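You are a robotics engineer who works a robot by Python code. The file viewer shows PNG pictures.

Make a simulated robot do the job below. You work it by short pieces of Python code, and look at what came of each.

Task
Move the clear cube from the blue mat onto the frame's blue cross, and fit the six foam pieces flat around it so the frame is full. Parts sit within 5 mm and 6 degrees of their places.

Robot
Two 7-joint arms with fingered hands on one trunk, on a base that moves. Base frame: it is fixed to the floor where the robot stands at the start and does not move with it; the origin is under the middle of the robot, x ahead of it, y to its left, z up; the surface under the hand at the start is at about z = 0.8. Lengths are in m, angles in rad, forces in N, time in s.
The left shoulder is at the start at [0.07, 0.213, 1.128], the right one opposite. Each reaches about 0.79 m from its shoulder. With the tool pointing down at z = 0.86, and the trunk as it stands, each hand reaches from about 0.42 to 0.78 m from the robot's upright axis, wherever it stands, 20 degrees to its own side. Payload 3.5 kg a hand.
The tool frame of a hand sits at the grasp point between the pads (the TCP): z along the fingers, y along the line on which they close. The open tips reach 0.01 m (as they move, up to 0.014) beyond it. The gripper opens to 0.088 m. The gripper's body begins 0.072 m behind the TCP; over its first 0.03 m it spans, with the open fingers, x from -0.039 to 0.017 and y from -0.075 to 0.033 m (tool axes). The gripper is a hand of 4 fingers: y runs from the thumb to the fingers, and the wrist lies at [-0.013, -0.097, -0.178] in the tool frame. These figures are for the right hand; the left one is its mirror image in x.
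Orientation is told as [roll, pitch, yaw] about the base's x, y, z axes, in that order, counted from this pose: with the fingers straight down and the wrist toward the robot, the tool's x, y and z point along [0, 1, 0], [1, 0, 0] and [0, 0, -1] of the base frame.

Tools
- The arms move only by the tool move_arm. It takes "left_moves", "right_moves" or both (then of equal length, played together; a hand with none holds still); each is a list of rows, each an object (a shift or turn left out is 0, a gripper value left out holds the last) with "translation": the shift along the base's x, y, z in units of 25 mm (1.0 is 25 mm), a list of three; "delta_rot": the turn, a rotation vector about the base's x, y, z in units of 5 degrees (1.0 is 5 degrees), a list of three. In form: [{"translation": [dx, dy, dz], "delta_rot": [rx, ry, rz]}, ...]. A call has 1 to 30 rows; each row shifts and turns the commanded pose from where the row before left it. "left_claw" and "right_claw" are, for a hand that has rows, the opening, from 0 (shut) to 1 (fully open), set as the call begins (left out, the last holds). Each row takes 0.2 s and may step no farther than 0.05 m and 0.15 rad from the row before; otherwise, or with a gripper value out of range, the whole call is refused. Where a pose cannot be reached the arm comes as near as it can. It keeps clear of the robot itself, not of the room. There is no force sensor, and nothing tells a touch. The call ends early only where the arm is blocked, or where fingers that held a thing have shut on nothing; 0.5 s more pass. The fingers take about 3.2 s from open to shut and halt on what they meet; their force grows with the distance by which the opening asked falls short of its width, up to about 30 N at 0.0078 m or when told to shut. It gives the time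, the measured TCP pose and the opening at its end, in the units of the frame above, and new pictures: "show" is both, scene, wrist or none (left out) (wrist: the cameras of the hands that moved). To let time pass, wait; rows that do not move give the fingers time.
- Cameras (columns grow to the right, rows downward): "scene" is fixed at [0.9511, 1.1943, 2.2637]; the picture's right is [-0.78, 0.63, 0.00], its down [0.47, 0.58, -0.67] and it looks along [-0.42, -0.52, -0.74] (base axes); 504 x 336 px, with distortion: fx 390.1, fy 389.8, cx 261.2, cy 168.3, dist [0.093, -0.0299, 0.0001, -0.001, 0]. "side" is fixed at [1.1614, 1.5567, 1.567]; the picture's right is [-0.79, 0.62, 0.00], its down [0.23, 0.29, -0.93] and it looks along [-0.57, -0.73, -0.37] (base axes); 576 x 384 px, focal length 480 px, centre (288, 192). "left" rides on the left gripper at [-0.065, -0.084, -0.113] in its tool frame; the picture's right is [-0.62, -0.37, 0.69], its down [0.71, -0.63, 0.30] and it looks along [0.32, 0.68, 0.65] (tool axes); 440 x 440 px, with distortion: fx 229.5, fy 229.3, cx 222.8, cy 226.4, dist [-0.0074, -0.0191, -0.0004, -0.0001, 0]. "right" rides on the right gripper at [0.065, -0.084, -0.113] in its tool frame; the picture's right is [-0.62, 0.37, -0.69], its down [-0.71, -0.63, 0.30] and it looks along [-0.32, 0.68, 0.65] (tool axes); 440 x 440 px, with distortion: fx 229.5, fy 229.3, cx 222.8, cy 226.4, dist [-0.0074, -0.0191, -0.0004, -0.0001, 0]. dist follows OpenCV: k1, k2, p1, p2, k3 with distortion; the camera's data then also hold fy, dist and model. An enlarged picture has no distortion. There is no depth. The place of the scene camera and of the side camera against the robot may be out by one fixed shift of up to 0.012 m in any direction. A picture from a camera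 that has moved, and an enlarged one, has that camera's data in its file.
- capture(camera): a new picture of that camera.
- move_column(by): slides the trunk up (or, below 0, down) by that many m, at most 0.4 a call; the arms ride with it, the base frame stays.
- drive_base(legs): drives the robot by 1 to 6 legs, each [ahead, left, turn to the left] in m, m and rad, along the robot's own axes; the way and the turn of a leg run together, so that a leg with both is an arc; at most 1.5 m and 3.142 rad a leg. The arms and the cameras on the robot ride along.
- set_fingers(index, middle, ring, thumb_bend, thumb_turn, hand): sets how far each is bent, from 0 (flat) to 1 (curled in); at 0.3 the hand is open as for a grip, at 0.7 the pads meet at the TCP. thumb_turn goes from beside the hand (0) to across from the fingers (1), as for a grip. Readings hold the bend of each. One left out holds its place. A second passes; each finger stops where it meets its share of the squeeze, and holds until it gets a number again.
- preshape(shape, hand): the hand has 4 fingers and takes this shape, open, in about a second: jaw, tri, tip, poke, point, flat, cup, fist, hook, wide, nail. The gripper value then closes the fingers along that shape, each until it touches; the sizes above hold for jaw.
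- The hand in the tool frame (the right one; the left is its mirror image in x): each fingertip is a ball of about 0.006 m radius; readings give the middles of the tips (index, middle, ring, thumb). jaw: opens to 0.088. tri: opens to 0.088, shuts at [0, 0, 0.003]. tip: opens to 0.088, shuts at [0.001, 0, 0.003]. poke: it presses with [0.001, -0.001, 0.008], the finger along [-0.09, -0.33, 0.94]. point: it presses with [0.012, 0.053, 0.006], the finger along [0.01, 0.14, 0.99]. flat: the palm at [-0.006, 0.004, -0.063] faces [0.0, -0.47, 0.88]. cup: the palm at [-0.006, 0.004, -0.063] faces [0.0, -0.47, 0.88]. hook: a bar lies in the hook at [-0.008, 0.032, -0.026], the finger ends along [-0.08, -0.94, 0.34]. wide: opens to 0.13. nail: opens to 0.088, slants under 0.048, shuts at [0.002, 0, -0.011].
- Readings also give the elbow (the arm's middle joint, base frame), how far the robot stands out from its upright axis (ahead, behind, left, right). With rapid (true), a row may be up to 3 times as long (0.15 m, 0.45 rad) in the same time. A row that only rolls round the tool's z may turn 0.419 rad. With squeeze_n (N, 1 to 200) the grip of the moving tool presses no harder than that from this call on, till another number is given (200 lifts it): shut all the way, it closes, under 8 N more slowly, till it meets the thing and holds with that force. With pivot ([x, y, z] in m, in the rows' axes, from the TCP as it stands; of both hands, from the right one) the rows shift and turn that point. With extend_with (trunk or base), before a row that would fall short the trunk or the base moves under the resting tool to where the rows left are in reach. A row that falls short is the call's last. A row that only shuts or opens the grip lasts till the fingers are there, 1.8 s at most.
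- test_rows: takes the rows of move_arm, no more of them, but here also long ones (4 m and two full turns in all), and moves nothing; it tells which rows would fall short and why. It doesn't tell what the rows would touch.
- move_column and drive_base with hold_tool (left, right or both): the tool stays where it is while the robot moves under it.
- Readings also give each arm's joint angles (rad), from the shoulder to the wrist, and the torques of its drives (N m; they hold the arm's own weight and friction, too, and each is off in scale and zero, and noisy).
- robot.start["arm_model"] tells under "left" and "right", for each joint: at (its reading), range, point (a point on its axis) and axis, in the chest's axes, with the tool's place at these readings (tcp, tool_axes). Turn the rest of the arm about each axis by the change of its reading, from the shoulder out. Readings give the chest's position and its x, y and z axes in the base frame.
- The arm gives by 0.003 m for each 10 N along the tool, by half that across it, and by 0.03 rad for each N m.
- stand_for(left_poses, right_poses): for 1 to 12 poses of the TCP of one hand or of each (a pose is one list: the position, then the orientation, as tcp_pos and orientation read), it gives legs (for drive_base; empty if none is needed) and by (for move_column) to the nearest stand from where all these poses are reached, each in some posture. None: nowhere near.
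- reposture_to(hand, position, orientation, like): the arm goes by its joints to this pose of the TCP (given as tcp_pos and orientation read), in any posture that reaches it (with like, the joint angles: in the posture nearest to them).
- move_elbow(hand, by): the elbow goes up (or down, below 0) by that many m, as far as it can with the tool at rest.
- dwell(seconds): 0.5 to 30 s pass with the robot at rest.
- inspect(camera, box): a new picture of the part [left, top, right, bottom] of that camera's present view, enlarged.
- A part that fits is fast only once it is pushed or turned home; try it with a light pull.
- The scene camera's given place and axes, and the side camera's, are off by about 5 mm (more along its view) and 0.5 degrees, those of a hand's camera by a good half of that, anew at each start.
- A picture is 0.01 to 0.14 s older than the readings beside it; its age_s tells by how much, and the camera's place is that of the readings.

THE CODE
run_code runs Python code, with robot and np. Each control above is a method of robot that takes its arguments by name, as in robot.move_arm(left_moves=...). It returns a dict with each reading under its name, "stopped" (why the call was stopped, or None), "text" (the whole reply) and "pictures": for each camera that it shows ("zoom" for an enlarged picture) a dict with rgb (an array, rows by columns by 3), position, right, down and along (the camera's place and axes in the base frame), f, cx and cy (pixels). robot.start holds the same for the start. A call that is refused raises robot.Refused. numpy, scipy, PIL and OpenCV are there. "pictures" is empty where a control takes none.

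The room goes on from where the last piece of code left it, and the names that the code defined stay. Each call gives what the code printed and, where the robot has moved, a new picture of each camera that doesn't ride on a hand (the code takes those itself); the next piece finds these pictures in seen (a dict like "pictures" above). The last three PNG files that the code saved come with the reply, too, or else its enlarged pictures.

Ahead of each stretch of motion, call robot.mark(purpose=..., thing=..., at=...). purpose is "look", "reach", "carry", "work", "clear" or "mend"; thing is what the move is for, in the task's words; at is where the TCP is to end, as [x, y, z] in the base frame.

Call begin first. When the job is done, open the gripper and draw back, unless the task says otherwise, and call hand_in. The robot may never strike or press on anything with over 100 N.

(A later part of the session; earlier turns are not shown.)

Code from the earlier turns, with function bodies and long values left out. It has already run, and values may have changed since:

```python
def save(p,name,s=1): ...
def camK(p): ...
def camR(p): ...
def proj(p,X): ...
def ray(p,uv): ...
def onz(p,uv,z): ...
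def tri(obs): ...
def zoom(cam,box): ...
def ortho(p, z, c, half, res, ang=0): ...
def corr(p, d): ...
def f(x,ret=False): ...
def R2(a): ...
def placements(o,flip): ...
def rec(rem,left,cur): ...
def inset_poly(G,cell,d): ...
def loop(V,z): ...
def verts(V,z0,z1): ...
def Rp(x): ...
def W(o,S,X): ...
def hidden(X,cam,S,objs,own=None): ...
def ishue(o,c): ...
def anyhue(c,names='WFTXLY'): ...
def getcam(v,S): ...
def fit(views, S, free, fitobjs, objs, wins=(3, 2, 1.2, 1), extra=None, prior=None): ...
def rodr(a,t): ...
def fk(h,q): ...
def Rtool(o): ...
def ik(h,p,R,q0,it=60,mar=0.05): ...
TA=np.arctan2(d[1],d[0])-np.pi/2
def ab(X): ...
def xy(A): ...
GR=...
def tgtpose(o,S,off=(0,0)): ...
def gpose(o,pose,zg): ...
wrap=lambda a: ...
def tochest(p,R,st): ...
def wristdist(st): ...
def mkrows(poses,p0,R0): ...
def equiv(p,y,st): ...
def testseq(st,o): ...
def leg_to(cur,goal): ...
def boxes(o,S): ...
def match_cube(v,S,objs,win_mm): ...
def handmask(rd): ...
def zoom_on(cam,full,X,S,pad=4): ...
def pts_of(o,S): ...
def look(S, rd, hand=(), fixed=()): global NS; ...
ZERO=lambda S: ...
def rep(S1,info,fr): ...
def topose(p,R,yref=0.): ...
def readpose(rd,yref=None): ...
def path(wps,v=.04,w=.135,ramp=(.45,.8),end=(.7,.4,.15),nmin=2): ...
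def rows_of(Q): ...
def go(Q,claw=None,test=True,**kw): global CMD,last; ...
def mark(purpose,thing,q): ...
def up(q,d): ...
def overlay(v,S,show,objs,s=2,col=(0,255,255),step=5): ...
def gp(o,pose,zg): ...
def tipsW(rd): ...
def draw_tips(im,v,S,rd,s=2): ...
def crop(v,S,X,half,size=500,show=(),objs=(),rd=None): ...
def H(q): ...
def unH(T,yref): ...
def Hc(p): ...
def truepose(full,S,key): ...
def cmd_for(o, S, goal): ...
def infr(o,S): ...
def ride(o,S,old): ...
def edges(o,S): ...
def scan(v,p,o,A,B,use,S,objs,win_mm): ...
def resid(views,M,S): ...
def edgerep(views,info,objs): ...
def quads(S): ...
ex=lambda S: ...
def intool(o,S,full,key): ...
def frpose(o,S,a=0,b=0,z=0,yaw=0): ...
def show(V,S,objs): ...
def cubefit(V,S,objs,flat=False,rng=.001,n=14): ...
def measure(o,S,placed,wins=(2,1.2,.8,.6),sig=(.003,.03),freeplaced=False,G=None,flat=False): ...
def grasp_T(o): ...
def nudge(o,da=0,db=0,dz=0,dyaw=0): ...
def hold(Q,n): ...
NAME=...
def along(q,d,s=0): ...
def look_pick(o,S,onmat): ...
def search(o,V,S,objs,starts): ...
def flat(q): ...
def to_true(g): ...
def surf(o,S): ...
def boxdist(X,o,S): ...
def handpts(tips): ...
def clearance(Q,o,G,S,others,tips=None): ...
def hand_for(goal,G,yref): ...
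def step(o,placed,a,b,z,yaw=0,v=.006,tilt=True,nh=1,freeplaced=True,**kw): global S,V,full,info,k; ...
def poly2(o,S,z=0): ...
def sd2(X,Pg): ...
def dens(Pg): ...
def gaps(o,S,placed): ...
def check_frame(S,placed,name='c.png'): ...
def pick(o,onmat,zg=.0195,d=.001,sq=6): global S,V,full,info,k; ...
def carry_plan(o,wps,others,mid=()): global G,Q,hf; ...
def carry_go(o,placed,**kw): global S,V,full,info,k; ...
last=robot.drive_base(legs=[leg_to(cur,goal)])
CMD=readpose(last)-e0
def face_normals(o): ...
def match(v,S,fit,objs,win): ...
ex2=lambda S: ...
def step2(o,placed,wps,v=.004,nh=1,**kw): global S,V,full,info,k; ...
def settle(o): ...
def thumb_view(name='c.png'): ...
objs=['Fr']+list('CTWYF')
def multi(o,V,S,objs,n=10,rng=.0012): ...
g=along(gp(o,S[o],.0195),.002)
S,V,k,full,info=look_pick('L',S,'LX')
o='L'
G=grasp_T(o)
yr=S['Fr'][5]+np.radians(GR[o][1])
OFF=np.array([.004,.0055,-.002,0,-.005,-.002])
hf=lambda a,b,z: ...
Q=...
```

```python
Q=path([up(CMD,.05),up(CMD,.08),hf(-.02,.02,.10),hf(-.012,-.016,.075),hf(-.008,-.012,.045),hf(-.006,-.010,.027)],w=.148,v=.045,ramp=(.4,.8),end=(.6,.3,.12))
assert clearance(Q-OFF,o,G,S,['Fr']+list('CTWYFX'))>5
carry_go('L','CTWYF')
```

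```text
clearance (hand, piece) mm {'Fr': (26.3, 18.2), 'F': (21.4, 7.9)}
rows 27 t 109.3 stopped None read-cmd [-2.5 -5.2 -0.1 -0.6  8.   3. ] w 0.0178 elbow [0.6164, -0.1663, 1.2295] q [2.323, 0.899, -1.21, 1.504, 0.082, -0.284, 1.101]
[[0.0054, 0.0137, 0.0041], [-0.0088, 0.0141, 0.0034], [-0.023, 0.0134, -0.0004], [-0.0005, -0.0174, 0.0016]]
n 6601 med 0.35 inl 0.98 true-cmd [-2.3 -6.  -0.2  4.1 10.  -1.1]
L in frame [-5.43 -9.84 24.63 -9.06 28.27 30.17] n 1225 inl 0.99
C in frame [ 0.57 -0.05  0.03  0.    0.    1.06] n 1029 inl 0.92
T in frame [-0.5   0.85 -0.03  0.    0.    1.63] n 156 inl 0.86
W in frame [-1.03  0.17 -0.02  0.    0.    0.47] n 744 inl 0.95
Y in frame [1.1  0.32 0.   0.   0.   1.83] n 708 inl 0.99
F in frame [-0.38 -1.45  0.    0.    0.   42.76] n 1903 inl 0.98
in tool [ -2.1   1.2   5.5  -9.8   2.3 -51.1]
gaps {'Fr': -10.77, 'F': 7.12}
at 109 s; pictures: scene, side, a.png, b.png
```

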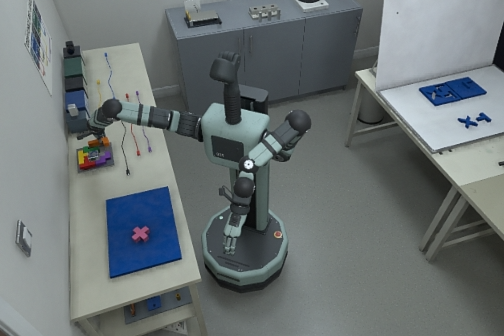

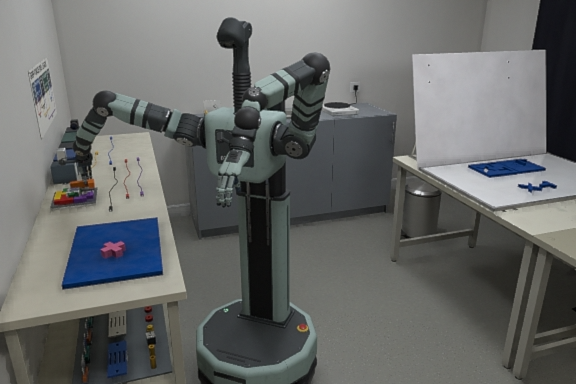

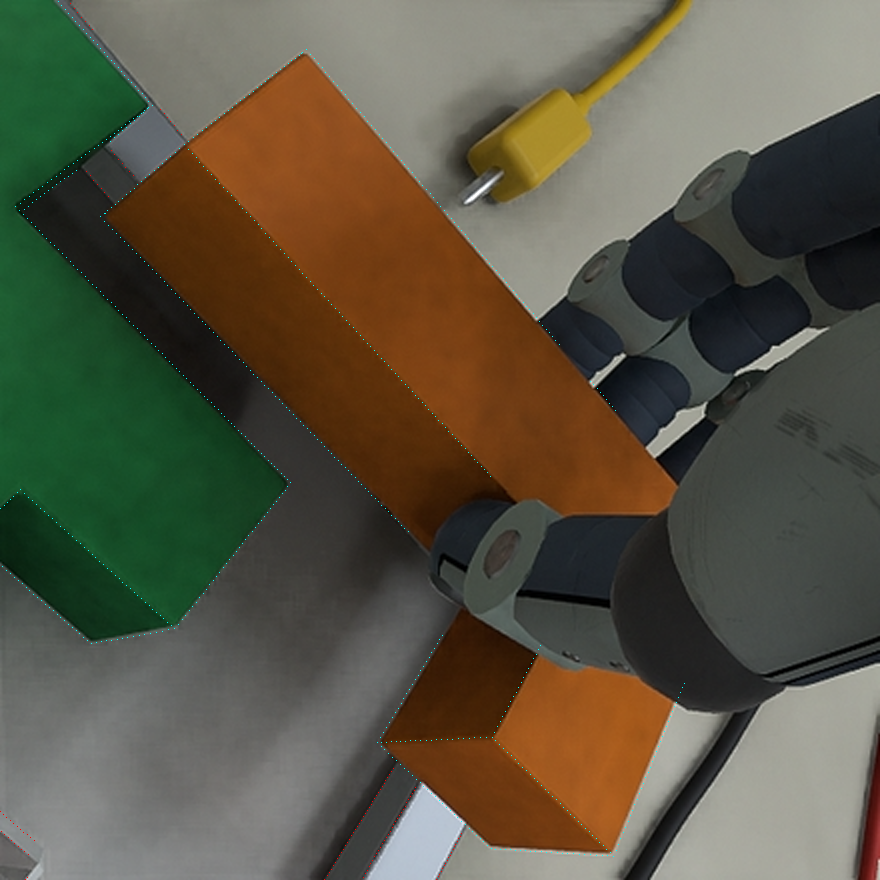

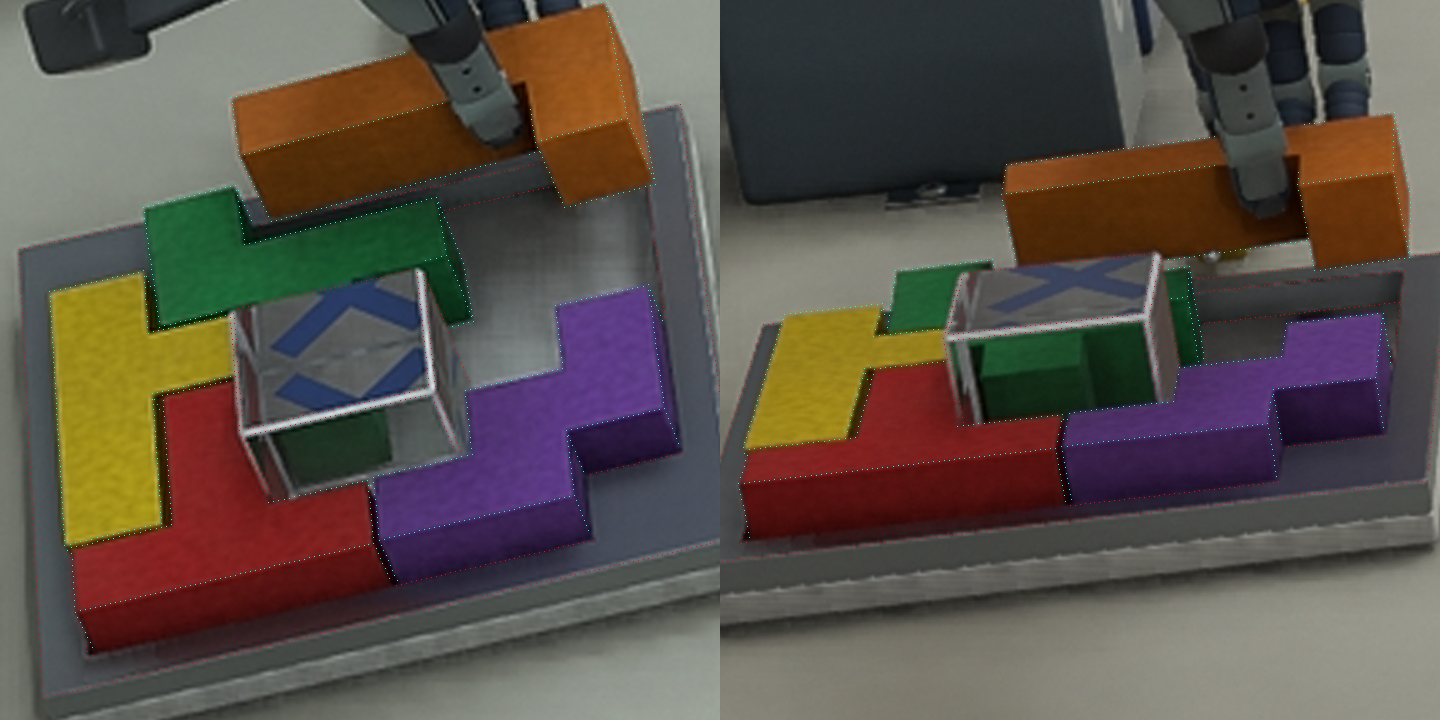

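```python
S['F']=frpose('F',S,.0004,-.0006,0,.01)
step2('L','CTWYF',[(-3,-8,12,5),(.2,-.9,11.3,0)],v=.006)
objs=['Fr']+list('CTWYFL')
S=multi('F',[V[0],V[-3]]+V[-2:],S,objs,n=6);gaps('L',S,'CTWYF');show(V,S,objs)
```

```text
rows 6 t 110.7 stopped None read-cmd [-0.8 -4.7  1.9  5.9 10.3  6.4] w 0.0178 elbow [0.616, -0.1666, 1.2268] q [2.309, 0.911, -1.157, 1.503, 0.112, -0.269, 1.143]
n 3594 med 0.33 inl 0.97 true-cmd [-4.8 -4.5  0.8 12.2  8.2  3.9]
L in frame [-2.53 -0.12 12.5  11.94 -4.95 14.9 ] n 1003 inl 0.98
C in frame [ 0.51 -0.36  0.03  0.    0.    0.66] n 683 inl 0.93
T in frame [-0.49  0.64 -0.03  0.    0.    0.64] n 230 inl 0.91
W in frame [-0.95  0.02 -0.02  0.    0.    2.97] n 294 inl 0.91
Y in frame [1.12 0.18 0.   0.   0.   3.67] n 394 inl 0.99
F in frame [ 0.04 -0.6   0.    0.    0.   11.73] n 641 inl 0.97
in tool [ -2.    1.1   5.6  -3.6   6.  -41.2]
gaps {'Fr': -1.99, 'F': -0.25}
F flat [-2.43 -0.65  0.    0.    0.   11.52] [353, 353, 185, 147, 140, 57]
F free [-2.44 -0.67  0.01 -3.64  0.32 11.37] 367 0.9836512261580381
gaps {'Fr': -1.99, 'F': -0.27}
at 111 s; pictures: scene, side, a.png, b.png
```

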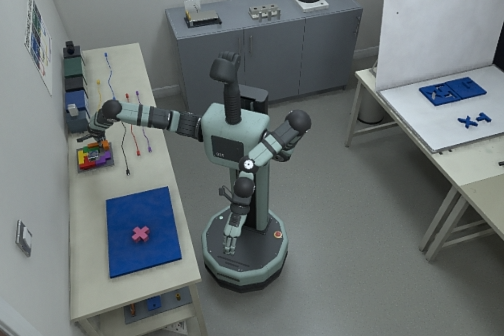

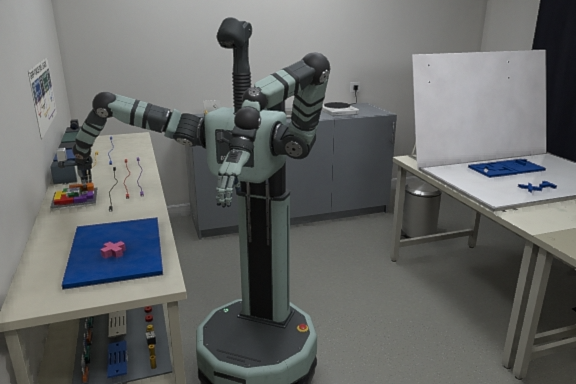

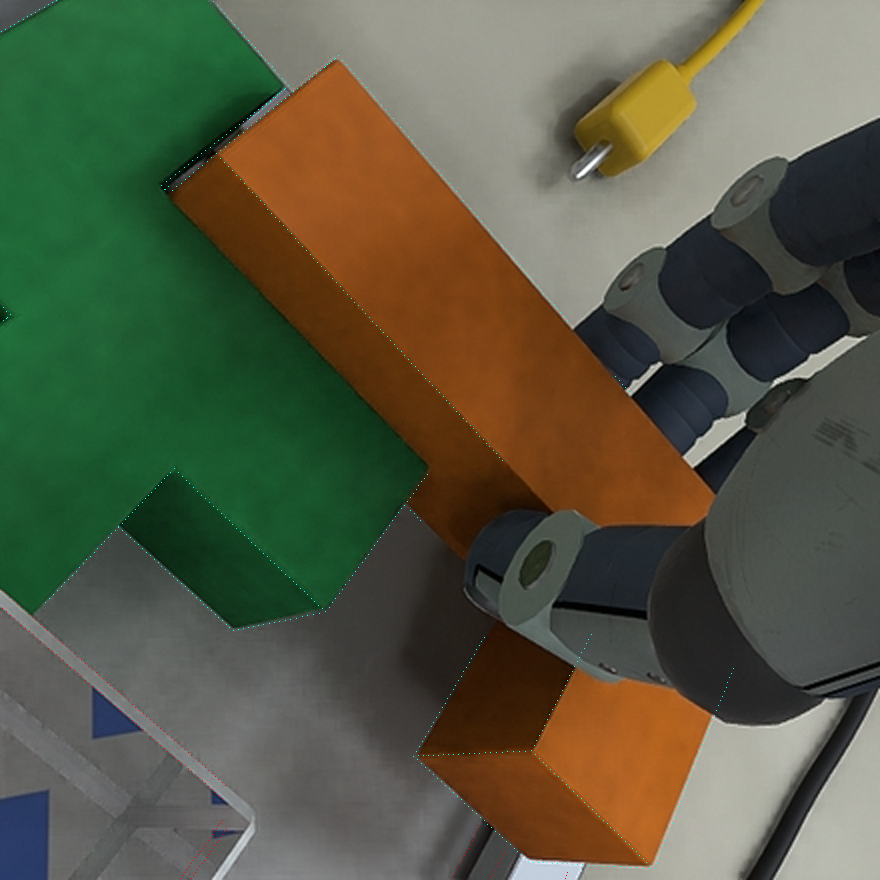

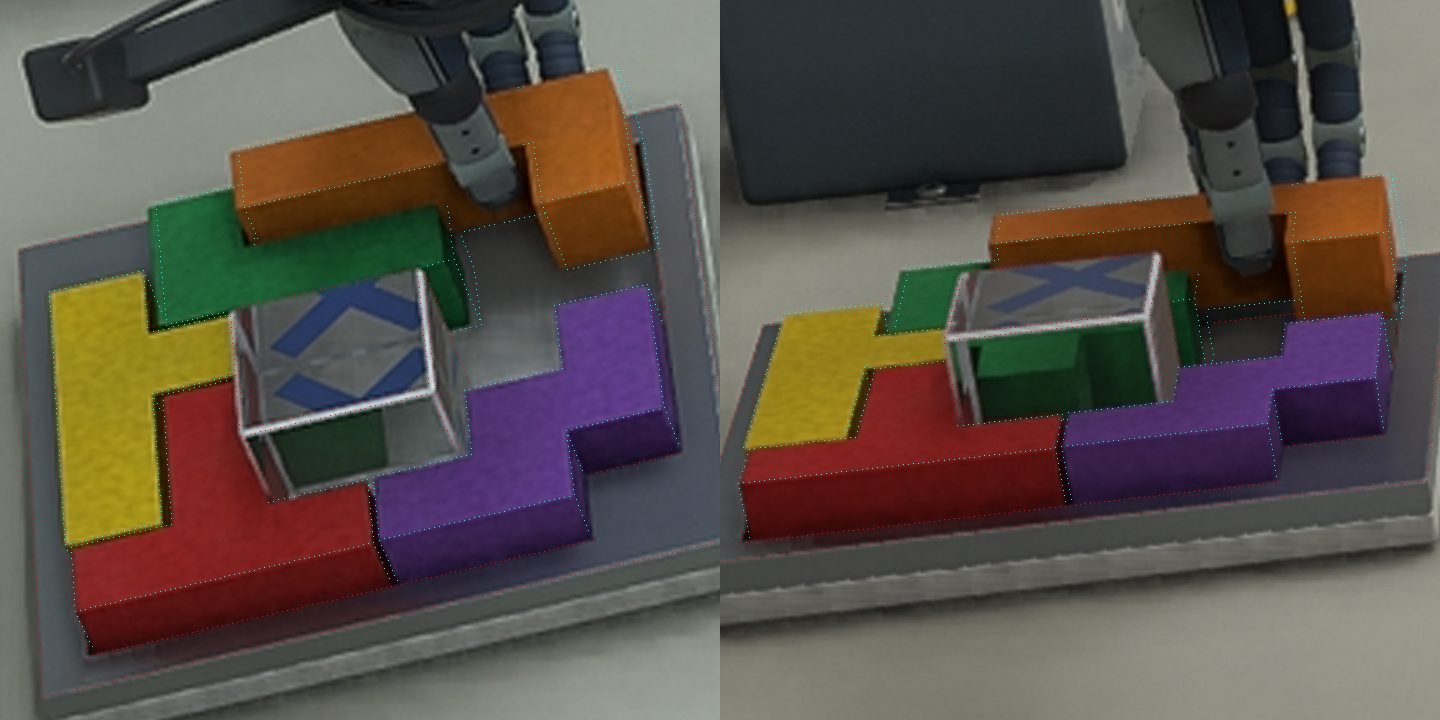

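```python
def register(V,S,k,ref,objs,n=7):
    rs=np.random.RandomState(2);res=[];Vh=[v for v in V[1:6] if v['name']=='r']
    for i in range(n):
        T=dict(S);T[k]=np.r_[rs.randn(3)*.001*(i>0),0,0,0]
        T,inf=fit(Vh,T,{k:[.001]*3+[.002]*3},ref,objs,wins=(1.4,1,.6),prior={k:np.zeros(6)});res.append(((np.abs(inf['r'])<1.5).sum(),T))
    res.sort(reverse=True,key=lambda x:x[0]);print('reg',[int(r[0]) for r in res],(res[0][1][k]*1e3).round(1));return res[0][1]
def refit(o,S,placed,V,k,full,G=None,sig=(.0015,.02),wins=(1.4,1,.7,.5),freeplaced=True):
    objs=['Fr',o]+list(placed)
    S1=register(V,S,k,['Fr']+[p for p in placed if p!='C'],objs)
    if G is not None: S1[o]=unH(H(truepose(full,S1,k))@G,S['Fr'][5])
    S1,info=fit(V,S1,{o:[sig[0]]*3+[sig[1]]*3},[o],objs,wins=wins)
    fr={k:[.001]*3+[.002]*3,o:[sig[0]]*3+[sig[1]]*3}
    for p in placed: fr[p]=[.0006,.0006,0,0,0,.01]
    S1,info=fit(V,S1,fr,objs,objs,wins=(.8,.6,.5),prior={k:np.zeros(6)})
    print('n',info['n'],'med %.2f inl %.2f'%(info['med'],info['inl']),'true-cmd',((truepose(full,S1,k)-CMD)*1e3).round(1))
    for p in [o]+list(placed):
        rr=np.concatenate([m['r']/m['sig'] for ms in info['M'] for m in ms if m['o']==p] or [np.zeros(1)])
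        rf=np.concatenate([m['r']/m['sig'] for ms in info['M'][-2:] for m in ms if m['o']==p] or [np.zeros(1)])
        print(p,'in frame',(infr(p,S1)*1e3).round(2),'n',len(rr),'inl %.2f'%np.mean(np.abs(rr)<2),'fixed n',len(rf),'inl %.2f'%np.mean(np.abs(rf)<1.5))
    print('in tool',(intool(o,S1,full,k)*1e3).round(1))
    return S1,info
def measure(o,S,placed,wins=(2,1.2,.8,.6),sig=(.003,.03),freeplaced=True,G=None):
    V,k,full=look(S,last,hand=[o,'Fr']+quads(S)+list(placed),fixed=['Fr'])
    S1,info=refit(o,S,placed,V,k,full,G,sig,wins);return S1,V,k,full,info
G=grasp_T('L');S['F']=frpose('F',S,.0001,-.0006,0,.011)
S,info=refit('L',S,'CTWYF',V,k,full,G);gaps('L',S,'CTWYF');show(V,S,objs)
```

```text
reg [613, 612, 610, 609, 591, 420, 87] [ 0.5 -1.8  0.8 -6.6 -1.2  0.7]
n 3543 med 0.33 inl 0.98 true-cmd [-5.  -4.5  0.7 11.7  6.9  5. ]
L in frame [-2.63 -0.21 12.39 12.06 -6.74 16.26] n 999 inl 0.98 fixed n 123 inl 0.81
C in frame [ 0.56 -0.41  0.03  0.    0.    1.43] n 664 inl 0.96 fixed n 116 inl 0.89
T in frame [-0.49  0.61 -0.03  0.    0.    1.23] n 228 inl 0.91 fixed n 119 inl 0.72
W in frame [-0.94 -0.08 -0.02  0.    0.    2.97] n 294 inl 0.91 fixed n 138 inl 0.91
Y in frame [1.12 0.18 0.   0.   0.   4.19] n 378 inl 0.99 fixed n 78 inl 0.94
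F in frame [-0.12 -0.63  0.    0.    0.   12.41] n 632 inl 0.97 fixed n 44 inl 0.89
in tool [ -2.    1.1   5.6  -3.2   6.1 -40.9]
gaps {'Fr': -2.13, 'F': -0.26}
at 111 s; pictures: a.png, b.png
```

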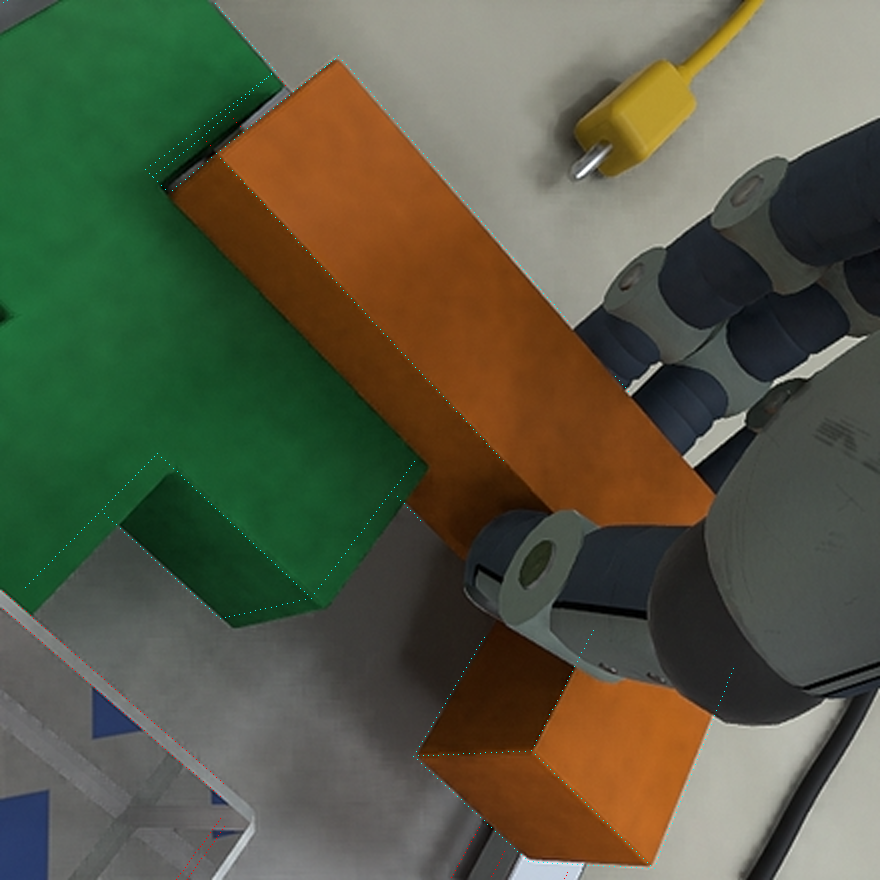

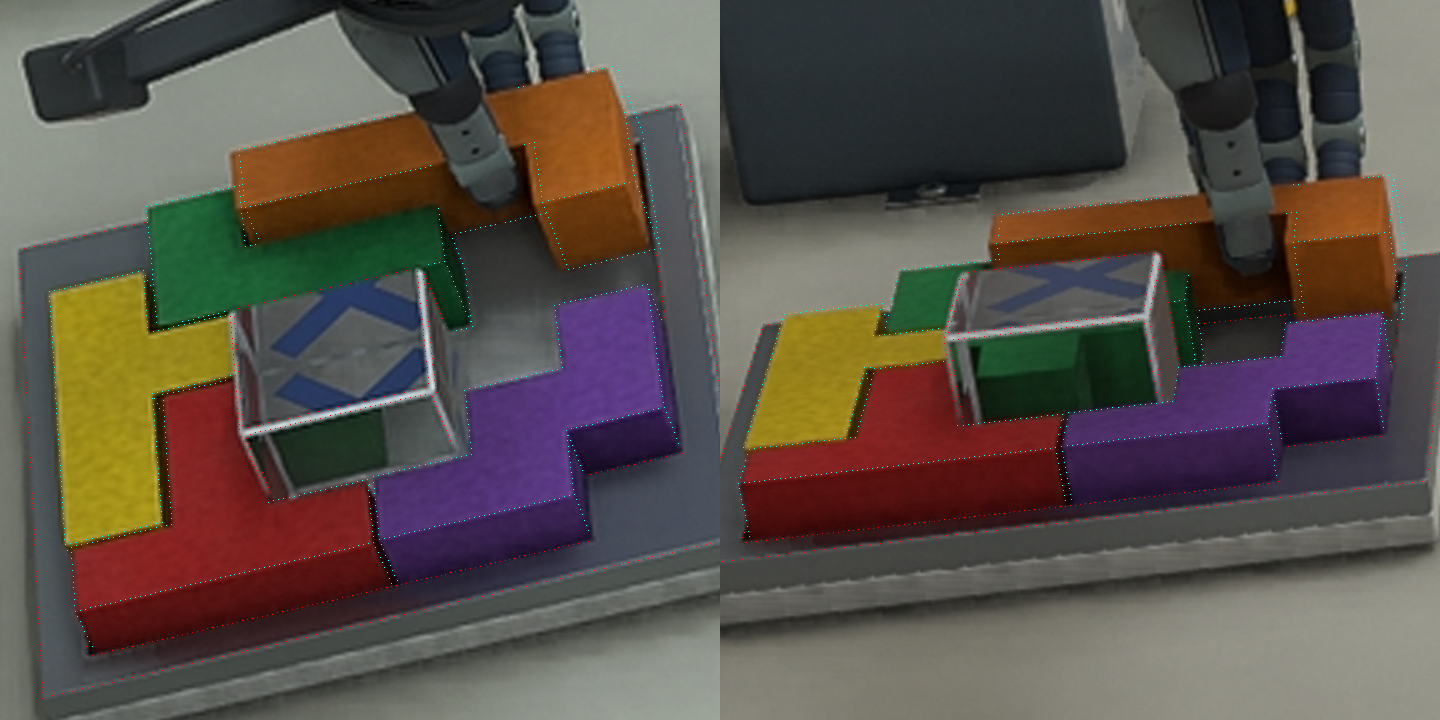

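```python
for v in [dict(p=full)]+V[:-2]: print(v['p']['position'],v['p']['along'],v['p'].get('age_s'))
S['L']=frpose('L',S,0,0,.0122,.015)
S,V,k,full,info=measure('L',S,'CTWYF',G=G,sig=(.0015,.02),wins=(1.4,1,.7,.5));gaps('L',S,'CTWYF');show(V,S,objs)
print(full['position'],full['along'])
save(overlay(V[1],S,objs,objs),'c.png')
```

```text
[ 0.7428 -0.4082  0.9563] [-0.4939 -0.5698 -0.6568] 0.018
[ 0.7428 -0.4082  0.9563] [-0.4939 -0.5698 -0.6568] 0.018
[ 0.7428 -0.4082  0.9563] [-0.4939 -0.5698 -0.6568] 0.018
[ 0.7428 -0.4082  0.9563] [-0.4939 -0.5698 -0.6568] 0.018
[ 0.7428 -0.4082  0.9563] [-0.4939 -0.5698 -0.6568] 0.018
[ 0.7428 -0.4082  0.9563] [-0.4939 -0.5698 -0.6568] 0.018
[ 0.7428 -0.4082  0.9563] [-0.4939 -0.5698 -0.6568] 0.018
[ 0.7428 -0.4082  0.9563] [-0.4939 -0.5698 -0.6568] 0.018
[ 0.7428 -0.4082  0.9563] [-0.4939 -0.5698 -0.6568] 0.018
[ 0.7428 -0.4082  0.9563] [-0.4939 -0.5698 -0.6568] 0.018
[ 0.7428 -0.4082  0.9563] [-0.4939 -0.5698 -0.6568] 0.018
[ 0.7428 -0.4082  0.9563] [-0.4939 -0.5698 -0.6568] 0.018
reg [581, 580, 579, 568, 528, 424, 76] [ 0.5 -1.6  0.9 -5.5 -1.3  0.6]
n 3571 med 0.32 inl 0.98 true-cmd [-5.  -4.5  0.6 11.7  5.8  5.8]
L in frame [-2.66 -0.24 12.35 12.39 -7.48 16.94] n 1013 inl 0.98 fixed n 125 inl 0.82
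C in frame [ 0.6  -0.43  0.03  0.    0.    2.11] n 656 inl 0.96 fixed n 117 inl 0.85
T in frame [-0.49  0.62 -0.03  0.    0.    1.61] n 226 inl 0.91 fixed n 119 inl 0.75
W in frame [-0.94 -0.12 -0.02  0.    0.    3.41] n 294 inl 0.90 fixed n 138 inl 0.90
Y in frame [1.11 0.18 0.   0.   0.   4.26] n 377 inl 0.99 fixed n 78 inl 0.94
F in frame [-0.16 -0.63  0.    0.    0.   12.69] n 647 inl 0.97 fixed n 44 inl 0.89
in tool [ -2.    1.1   5.6  -3.5   6.1 -41.1]
gaps {'Fr': -2.18, 'F': -0.26}
[ 0.7428 -0.4082  0.9563] [-0.4939 -0.5698 -0.6568]
at 111 s; pictures: a.png, b.png, c.png
```

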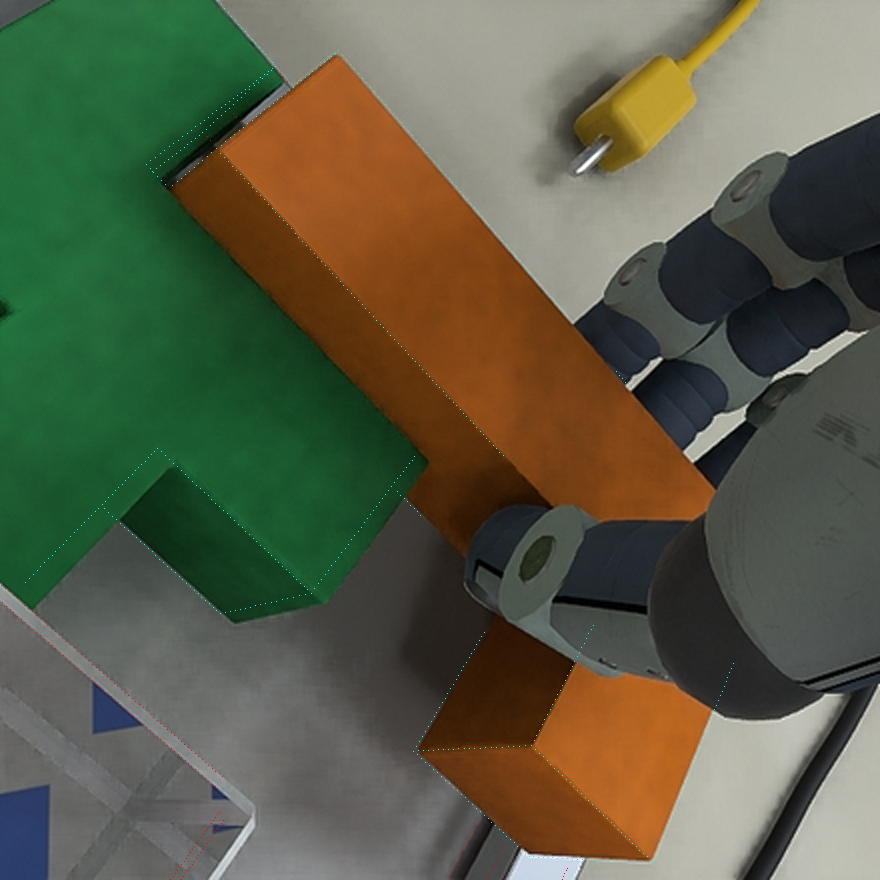

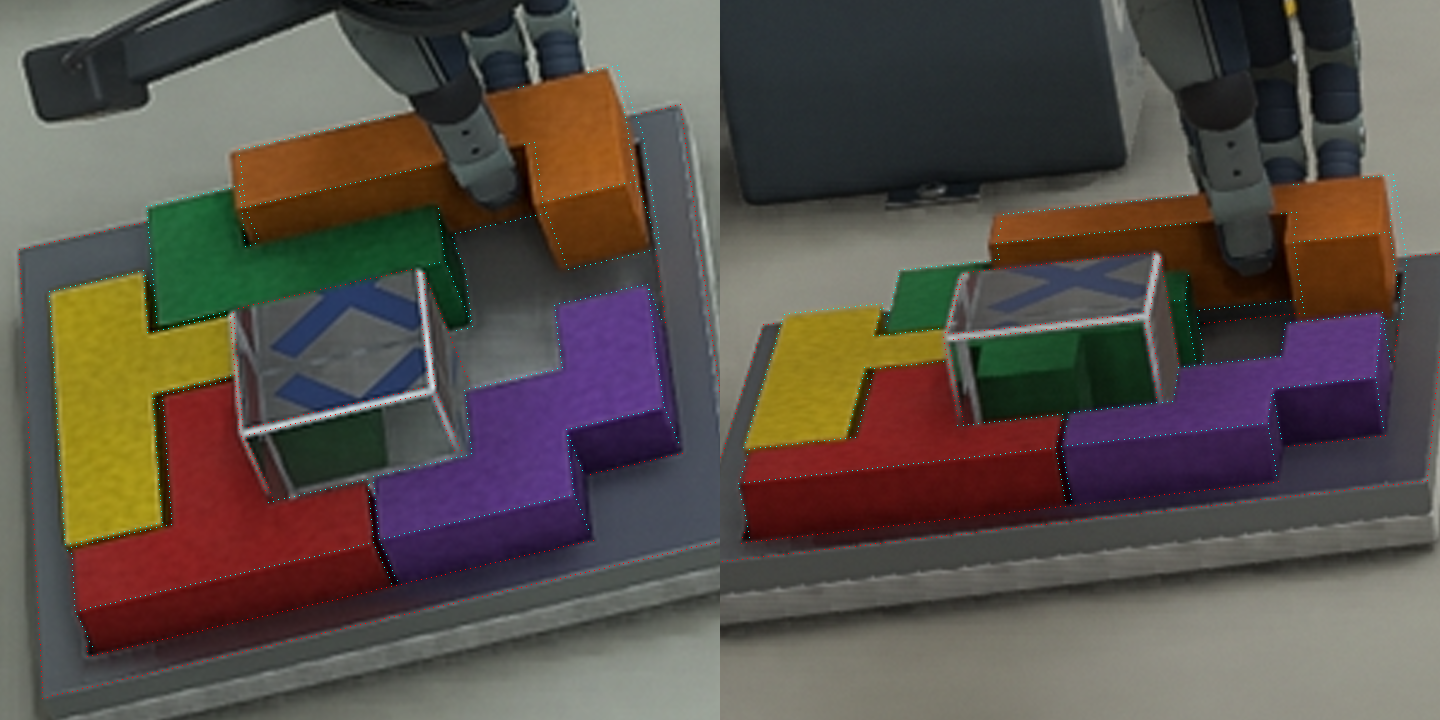

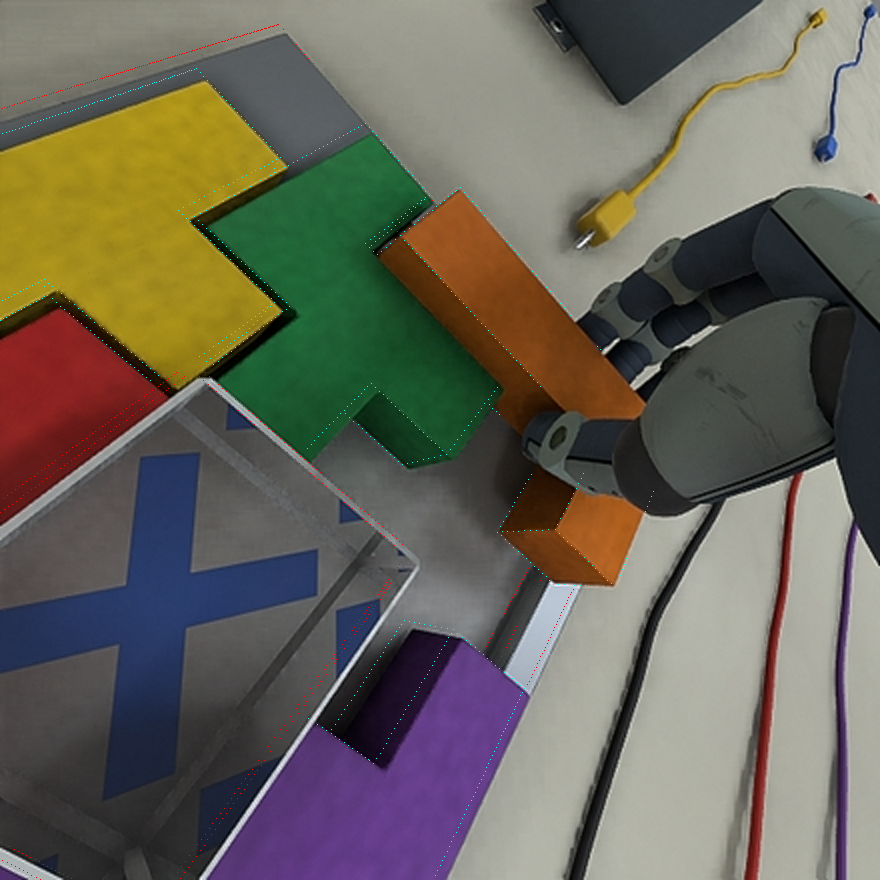

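```python
def register(V,S,k,ref,objs):
    res=[];Vh=[v for v in V[1:6] if v['name']=='r'];Rc=camR(Vh[0]['p'])
    for da,db in[(0,0),(1,0),(-1,0),(0,1),(0,-1),(1,1),(-1,-1),(1,-1),(-1,1)]:
        T=dict(S);T[k]=np.r_[Rc@np.r_[xy([da*.0018,db*.0018]),0],0,0,0]
        T,inf=fit(Vh,T,{k:[.001]*3+[0]*3},ref,objs,wins=(1.4,),prior={k:np.zeros(6)})
        T,inf=fit(Vh,T,{k:[.001]*3+[.002]*3},ref,objs,wins=(1,.6),prior={k:np.zeros(6)});res.append(((np.abs(inf['r'])<1.5).sum(),T))
    res.sort(reverse=True,key=lambda x:x[0]);print('reg',[int(r[0]) for r in res],(res[0][1][k]*1e3).round(1));return res[0][1]
for p,w in dict(C=(.52,.05,0,2),T=(-.52,.95,0,1),W=(-.97,.13,0,1),Y=(1.05,.38,0,2)).items(): S[p]=frpose(p,S,*(np.array(w)*1e-3))
S,info=refit('L',S,'CTWYF',V,k,full,G);gaps('L',S,'CTWYF');show(V,S,objs)
```

```text
reg [1398, 1382, 795, 515, 515, 422, 410, 97, 48] [-1.8 -2.8 -0.4 -1.8  5.1  1.6]
n 6071 med 0.33 inl 0.99 true-cmd [-2.6 -5.2  0.8  2.7 11.1  6.9]
L in frame [-0.23 -0.24 12.46  3.11 -5.73 18.16] n 1060 inl 0.99 fixed n 155 inl 0.93
C in frame [0.58 0.07 0.   0.   0.   3.6 ] n 1218 inl 0.99 fixed n 116 inl 0.90
T in frame [-0.59  0.93  0.    0.    0.    1.49] n 254 inl 0.92 fixed n 119 inl 0.79
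W in frame [-1.04 -0.02  0.    0.    0.    1.67] n 685 inl 0.96 fixed n 138 inl 0.89
Y in frame [0.95 0.48 0.   0.   0.   3.72] n 881 inl 0.99 fixed n 77 inl 0.96
F in frame [-0.17 -0.64  0.    0.    0.   14.92] n 1450 inl 0.90 fixed n 42 inl 0.95
in tool [ -2.    1.1   5.6  -3.3   7.1 -41. ]
gaps {'Fr': 0.03, 'F': -0.29}
at 111 s; pictures: a.png, b.png
```

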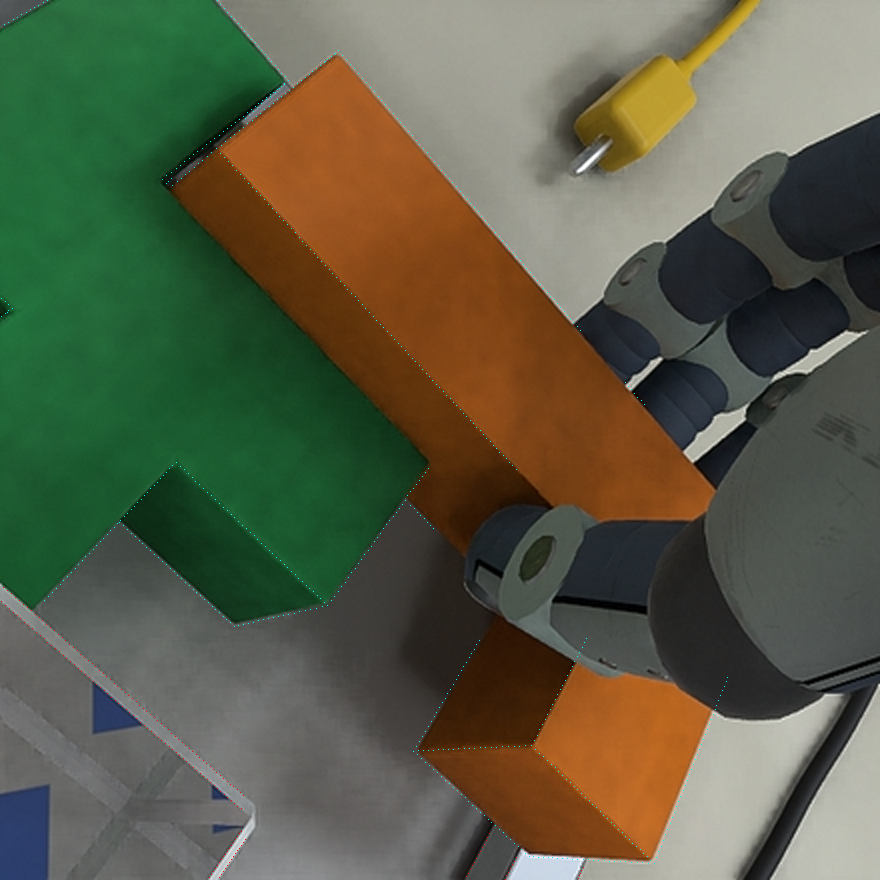

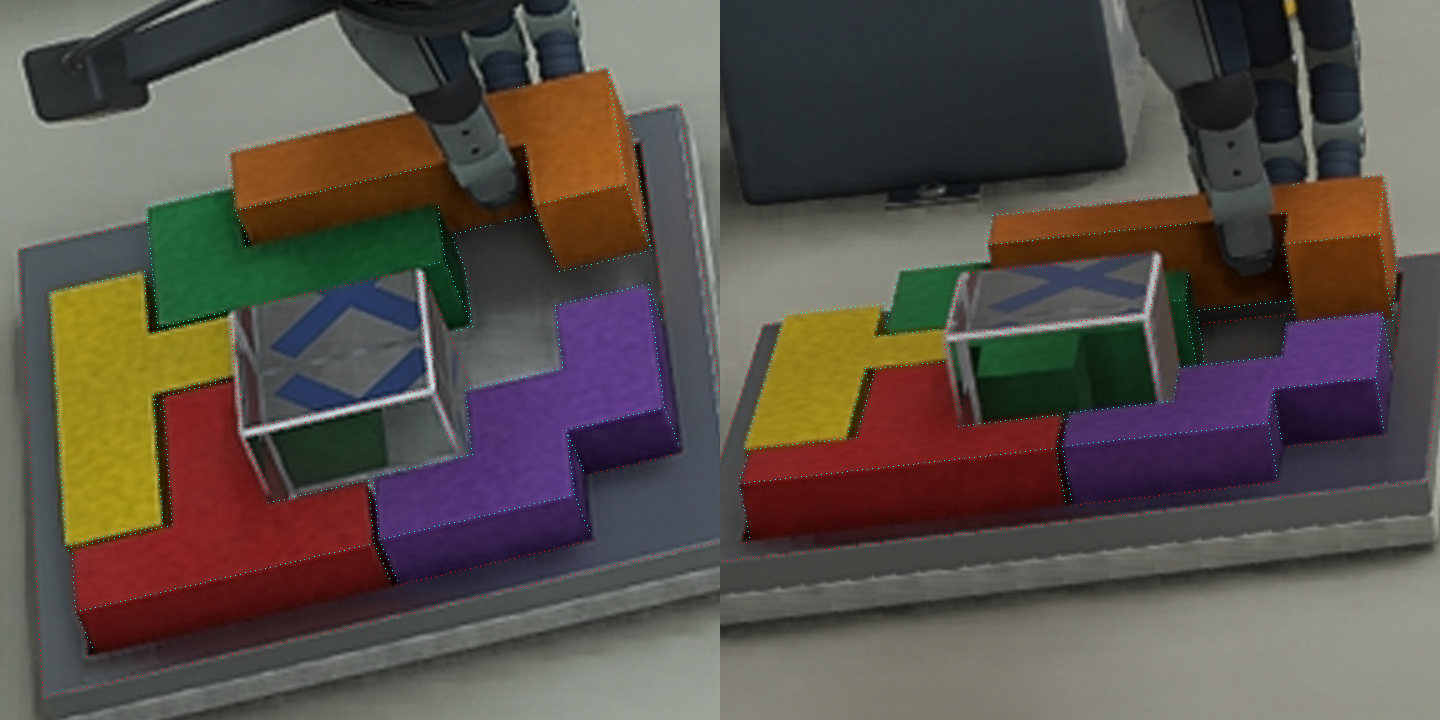

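```python
step2('L','CTWYF',[(1.0,-.3,10,8),(1.5,-.5,6.5,3)],v=.004)
```

```text
rows 5 t 111.7 stopped None read-cmd [-2.3 -3.2  3.1  3.2  1.8 -0.5] w 0.0178 elbow [0.6169, -0.1657, 1.2229] q [2.292, 0.925, -1.127, 1.478, 0.133, -0.288, 1.162]
reg [931, 544, 525, 524, 396, 259, 231, 74, 71] [-1.2 -2.2  0.9  1.8  4.4 -0.7]
n 5603 med 0.32 inl 0.98 true-cmd [-2.1 -5.   1.9  1.   5.  -0.9]
L in frame [ 2.13 -0.14  7.61  2.15 -5.12 -1.57] n 1077 inl 0.99 fixed n 142 inl 0.95
C in frame [0.65 0.08 0.   0.   0.   4.07] n 1210 inl 0.99 fixed n 117 inl 0.81
T in frame [-0.56  0.93  0.    0.    0.    2.32] n 287 inl 0.92 fixed n 119 inl 0.80
W in frame [-0.97 -0.04  0.    0.    0.    1.77] n 620 inl 0.97 fixed n 137 inl 0.91
Y in frame [0.97 0.49 0.   0.   0.   3.56] n 955 inl 0.95 fixed n 77 inl 0.99
F in frame [1.09 0.05 0.   0.   0.   4.5 ] n 974 inl 0.89 fixed n 47 inl 0.91
in tool [ -2.    1.1   5.5  -4.4   9.  -37.7]
gaps {'Fr': 0.78, 'F': 0.0}
at 112 s; pictures: scene, side, a.png, b.png
```

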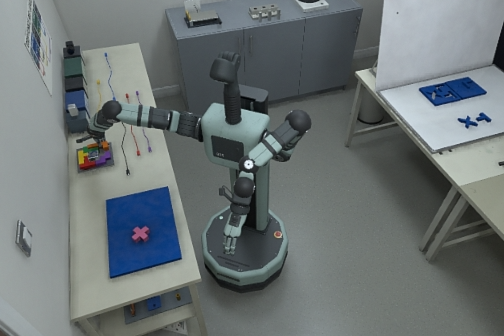

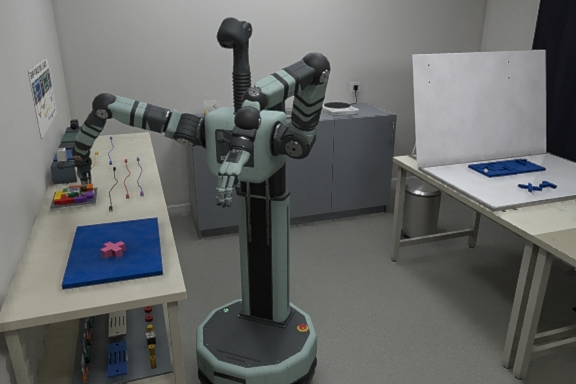

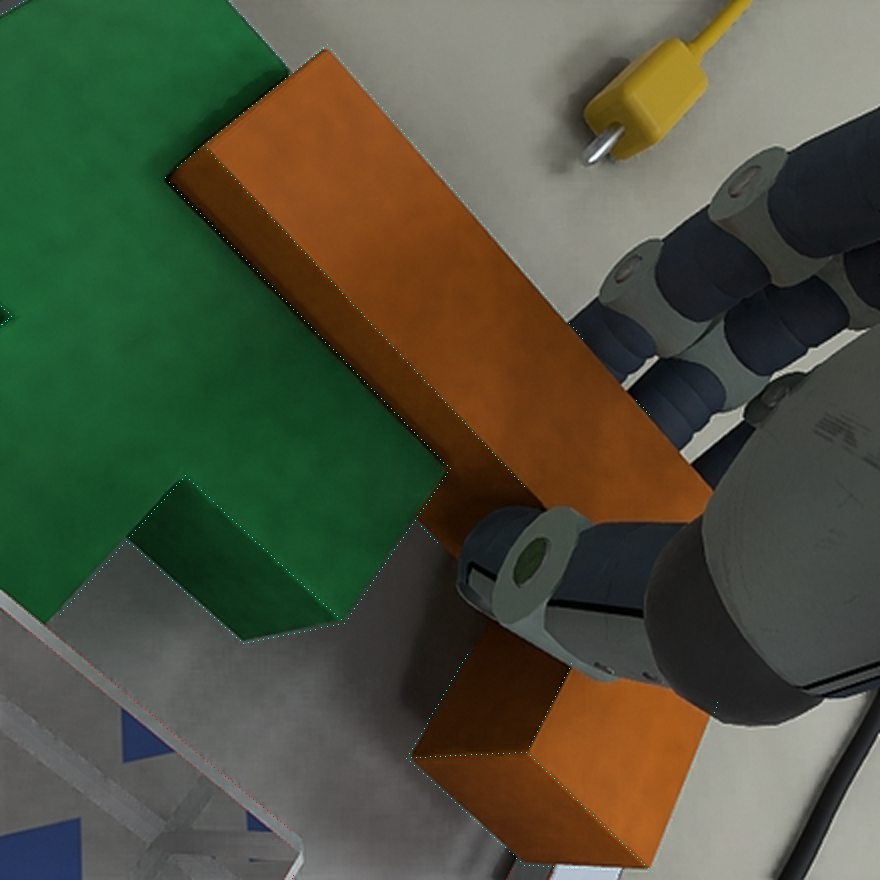

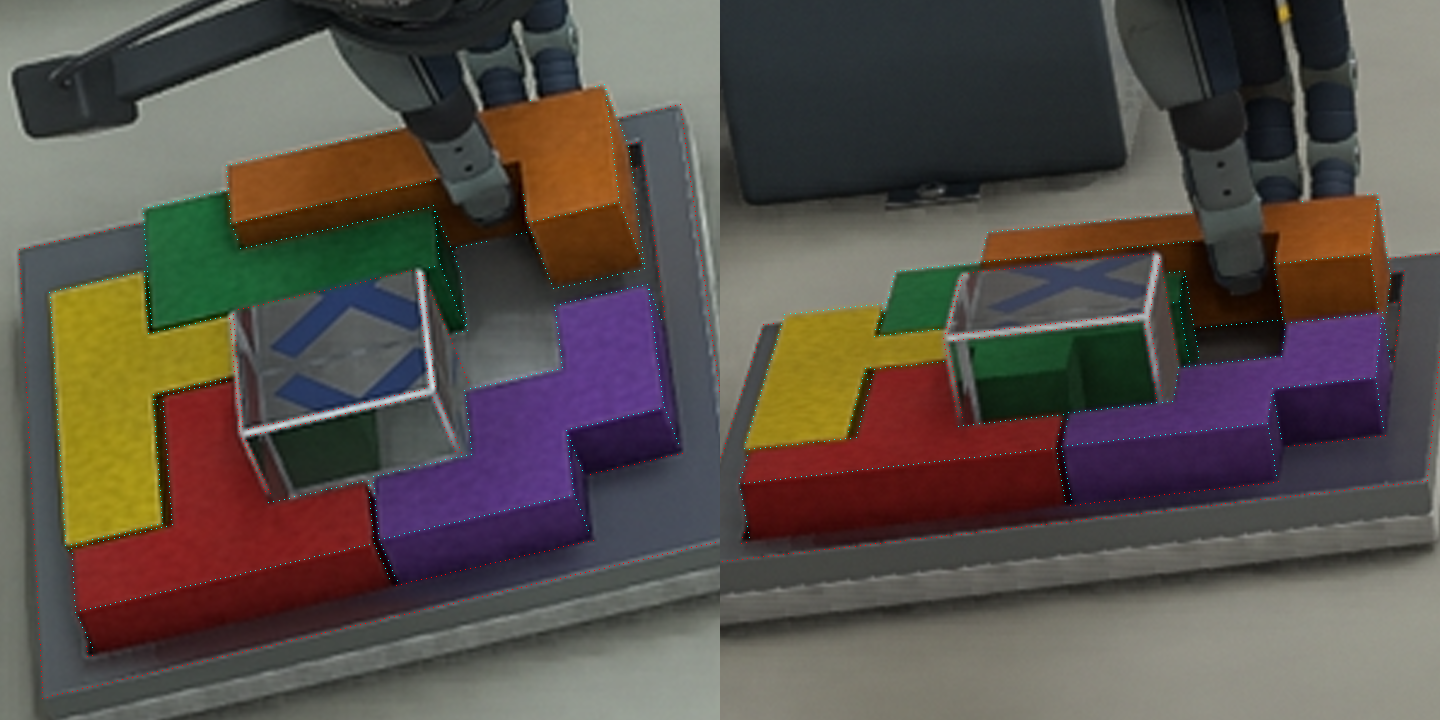

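```python
step2('L','CTWYF',[(1.0,-.2,3.5,0),(-1.1,-1.1,.2,0)],v=.004)
```

```text
rows 5 t 112.8 stopped None read-cmd [-1.8 -4.5  3.7  0.9  1.3  2.9] w 0.0178 elbow [0.6164, -0.1724, 1.2163] q [2.276, 0.937, -1.112, 1.48, 0.138, -0.269, 1.159]
reg [1435, 1433, 749, 651, 584, 523, 522, 105, 60] [-2.5 -1.7 -0.6  0.9  3.6 -1.7]
n 6114 med 0.33 inl 0.99 true-cmd [-2.  -5.3  2.4 -0.4  3.1  3.6]
L in frame [-0.91 -1.16  0.6   9.99 -1.93  0.82] n 1090 inl 0.98 fixed n 111 inl 0.95
C in frame [0.6  0.09 0.   0.   0.   3.42] n 1180 inl 0.99 fixed n 117 inl 0.90
T in frame [-0.55  0.95  0.    0.    0.    1.54] n 258 inl 0.92 fixed n 119 inl 0.81
W in frame [-0.96  0.03  0.    0.    0.    1.05] n 614 inl 0.97 fixed n 137 inl 0.90
Y in frame [0.95 0.5  0.   0.   0.   3.49] n 736 inl 1.00 fixed n 76 inl 0.99
F in frame [1.11 0.19 0.   0.   0.   1.17] n 1759 inl 0.98 fixed n 58 inl 0.91
in tool [ -1.9   1.1   5.5  -4.2  19.7 -41.5]
gaps {'Fr': -0.2, 'F': 2.3}
at 113 s; pictures: scene, side, a.png, b.png
```

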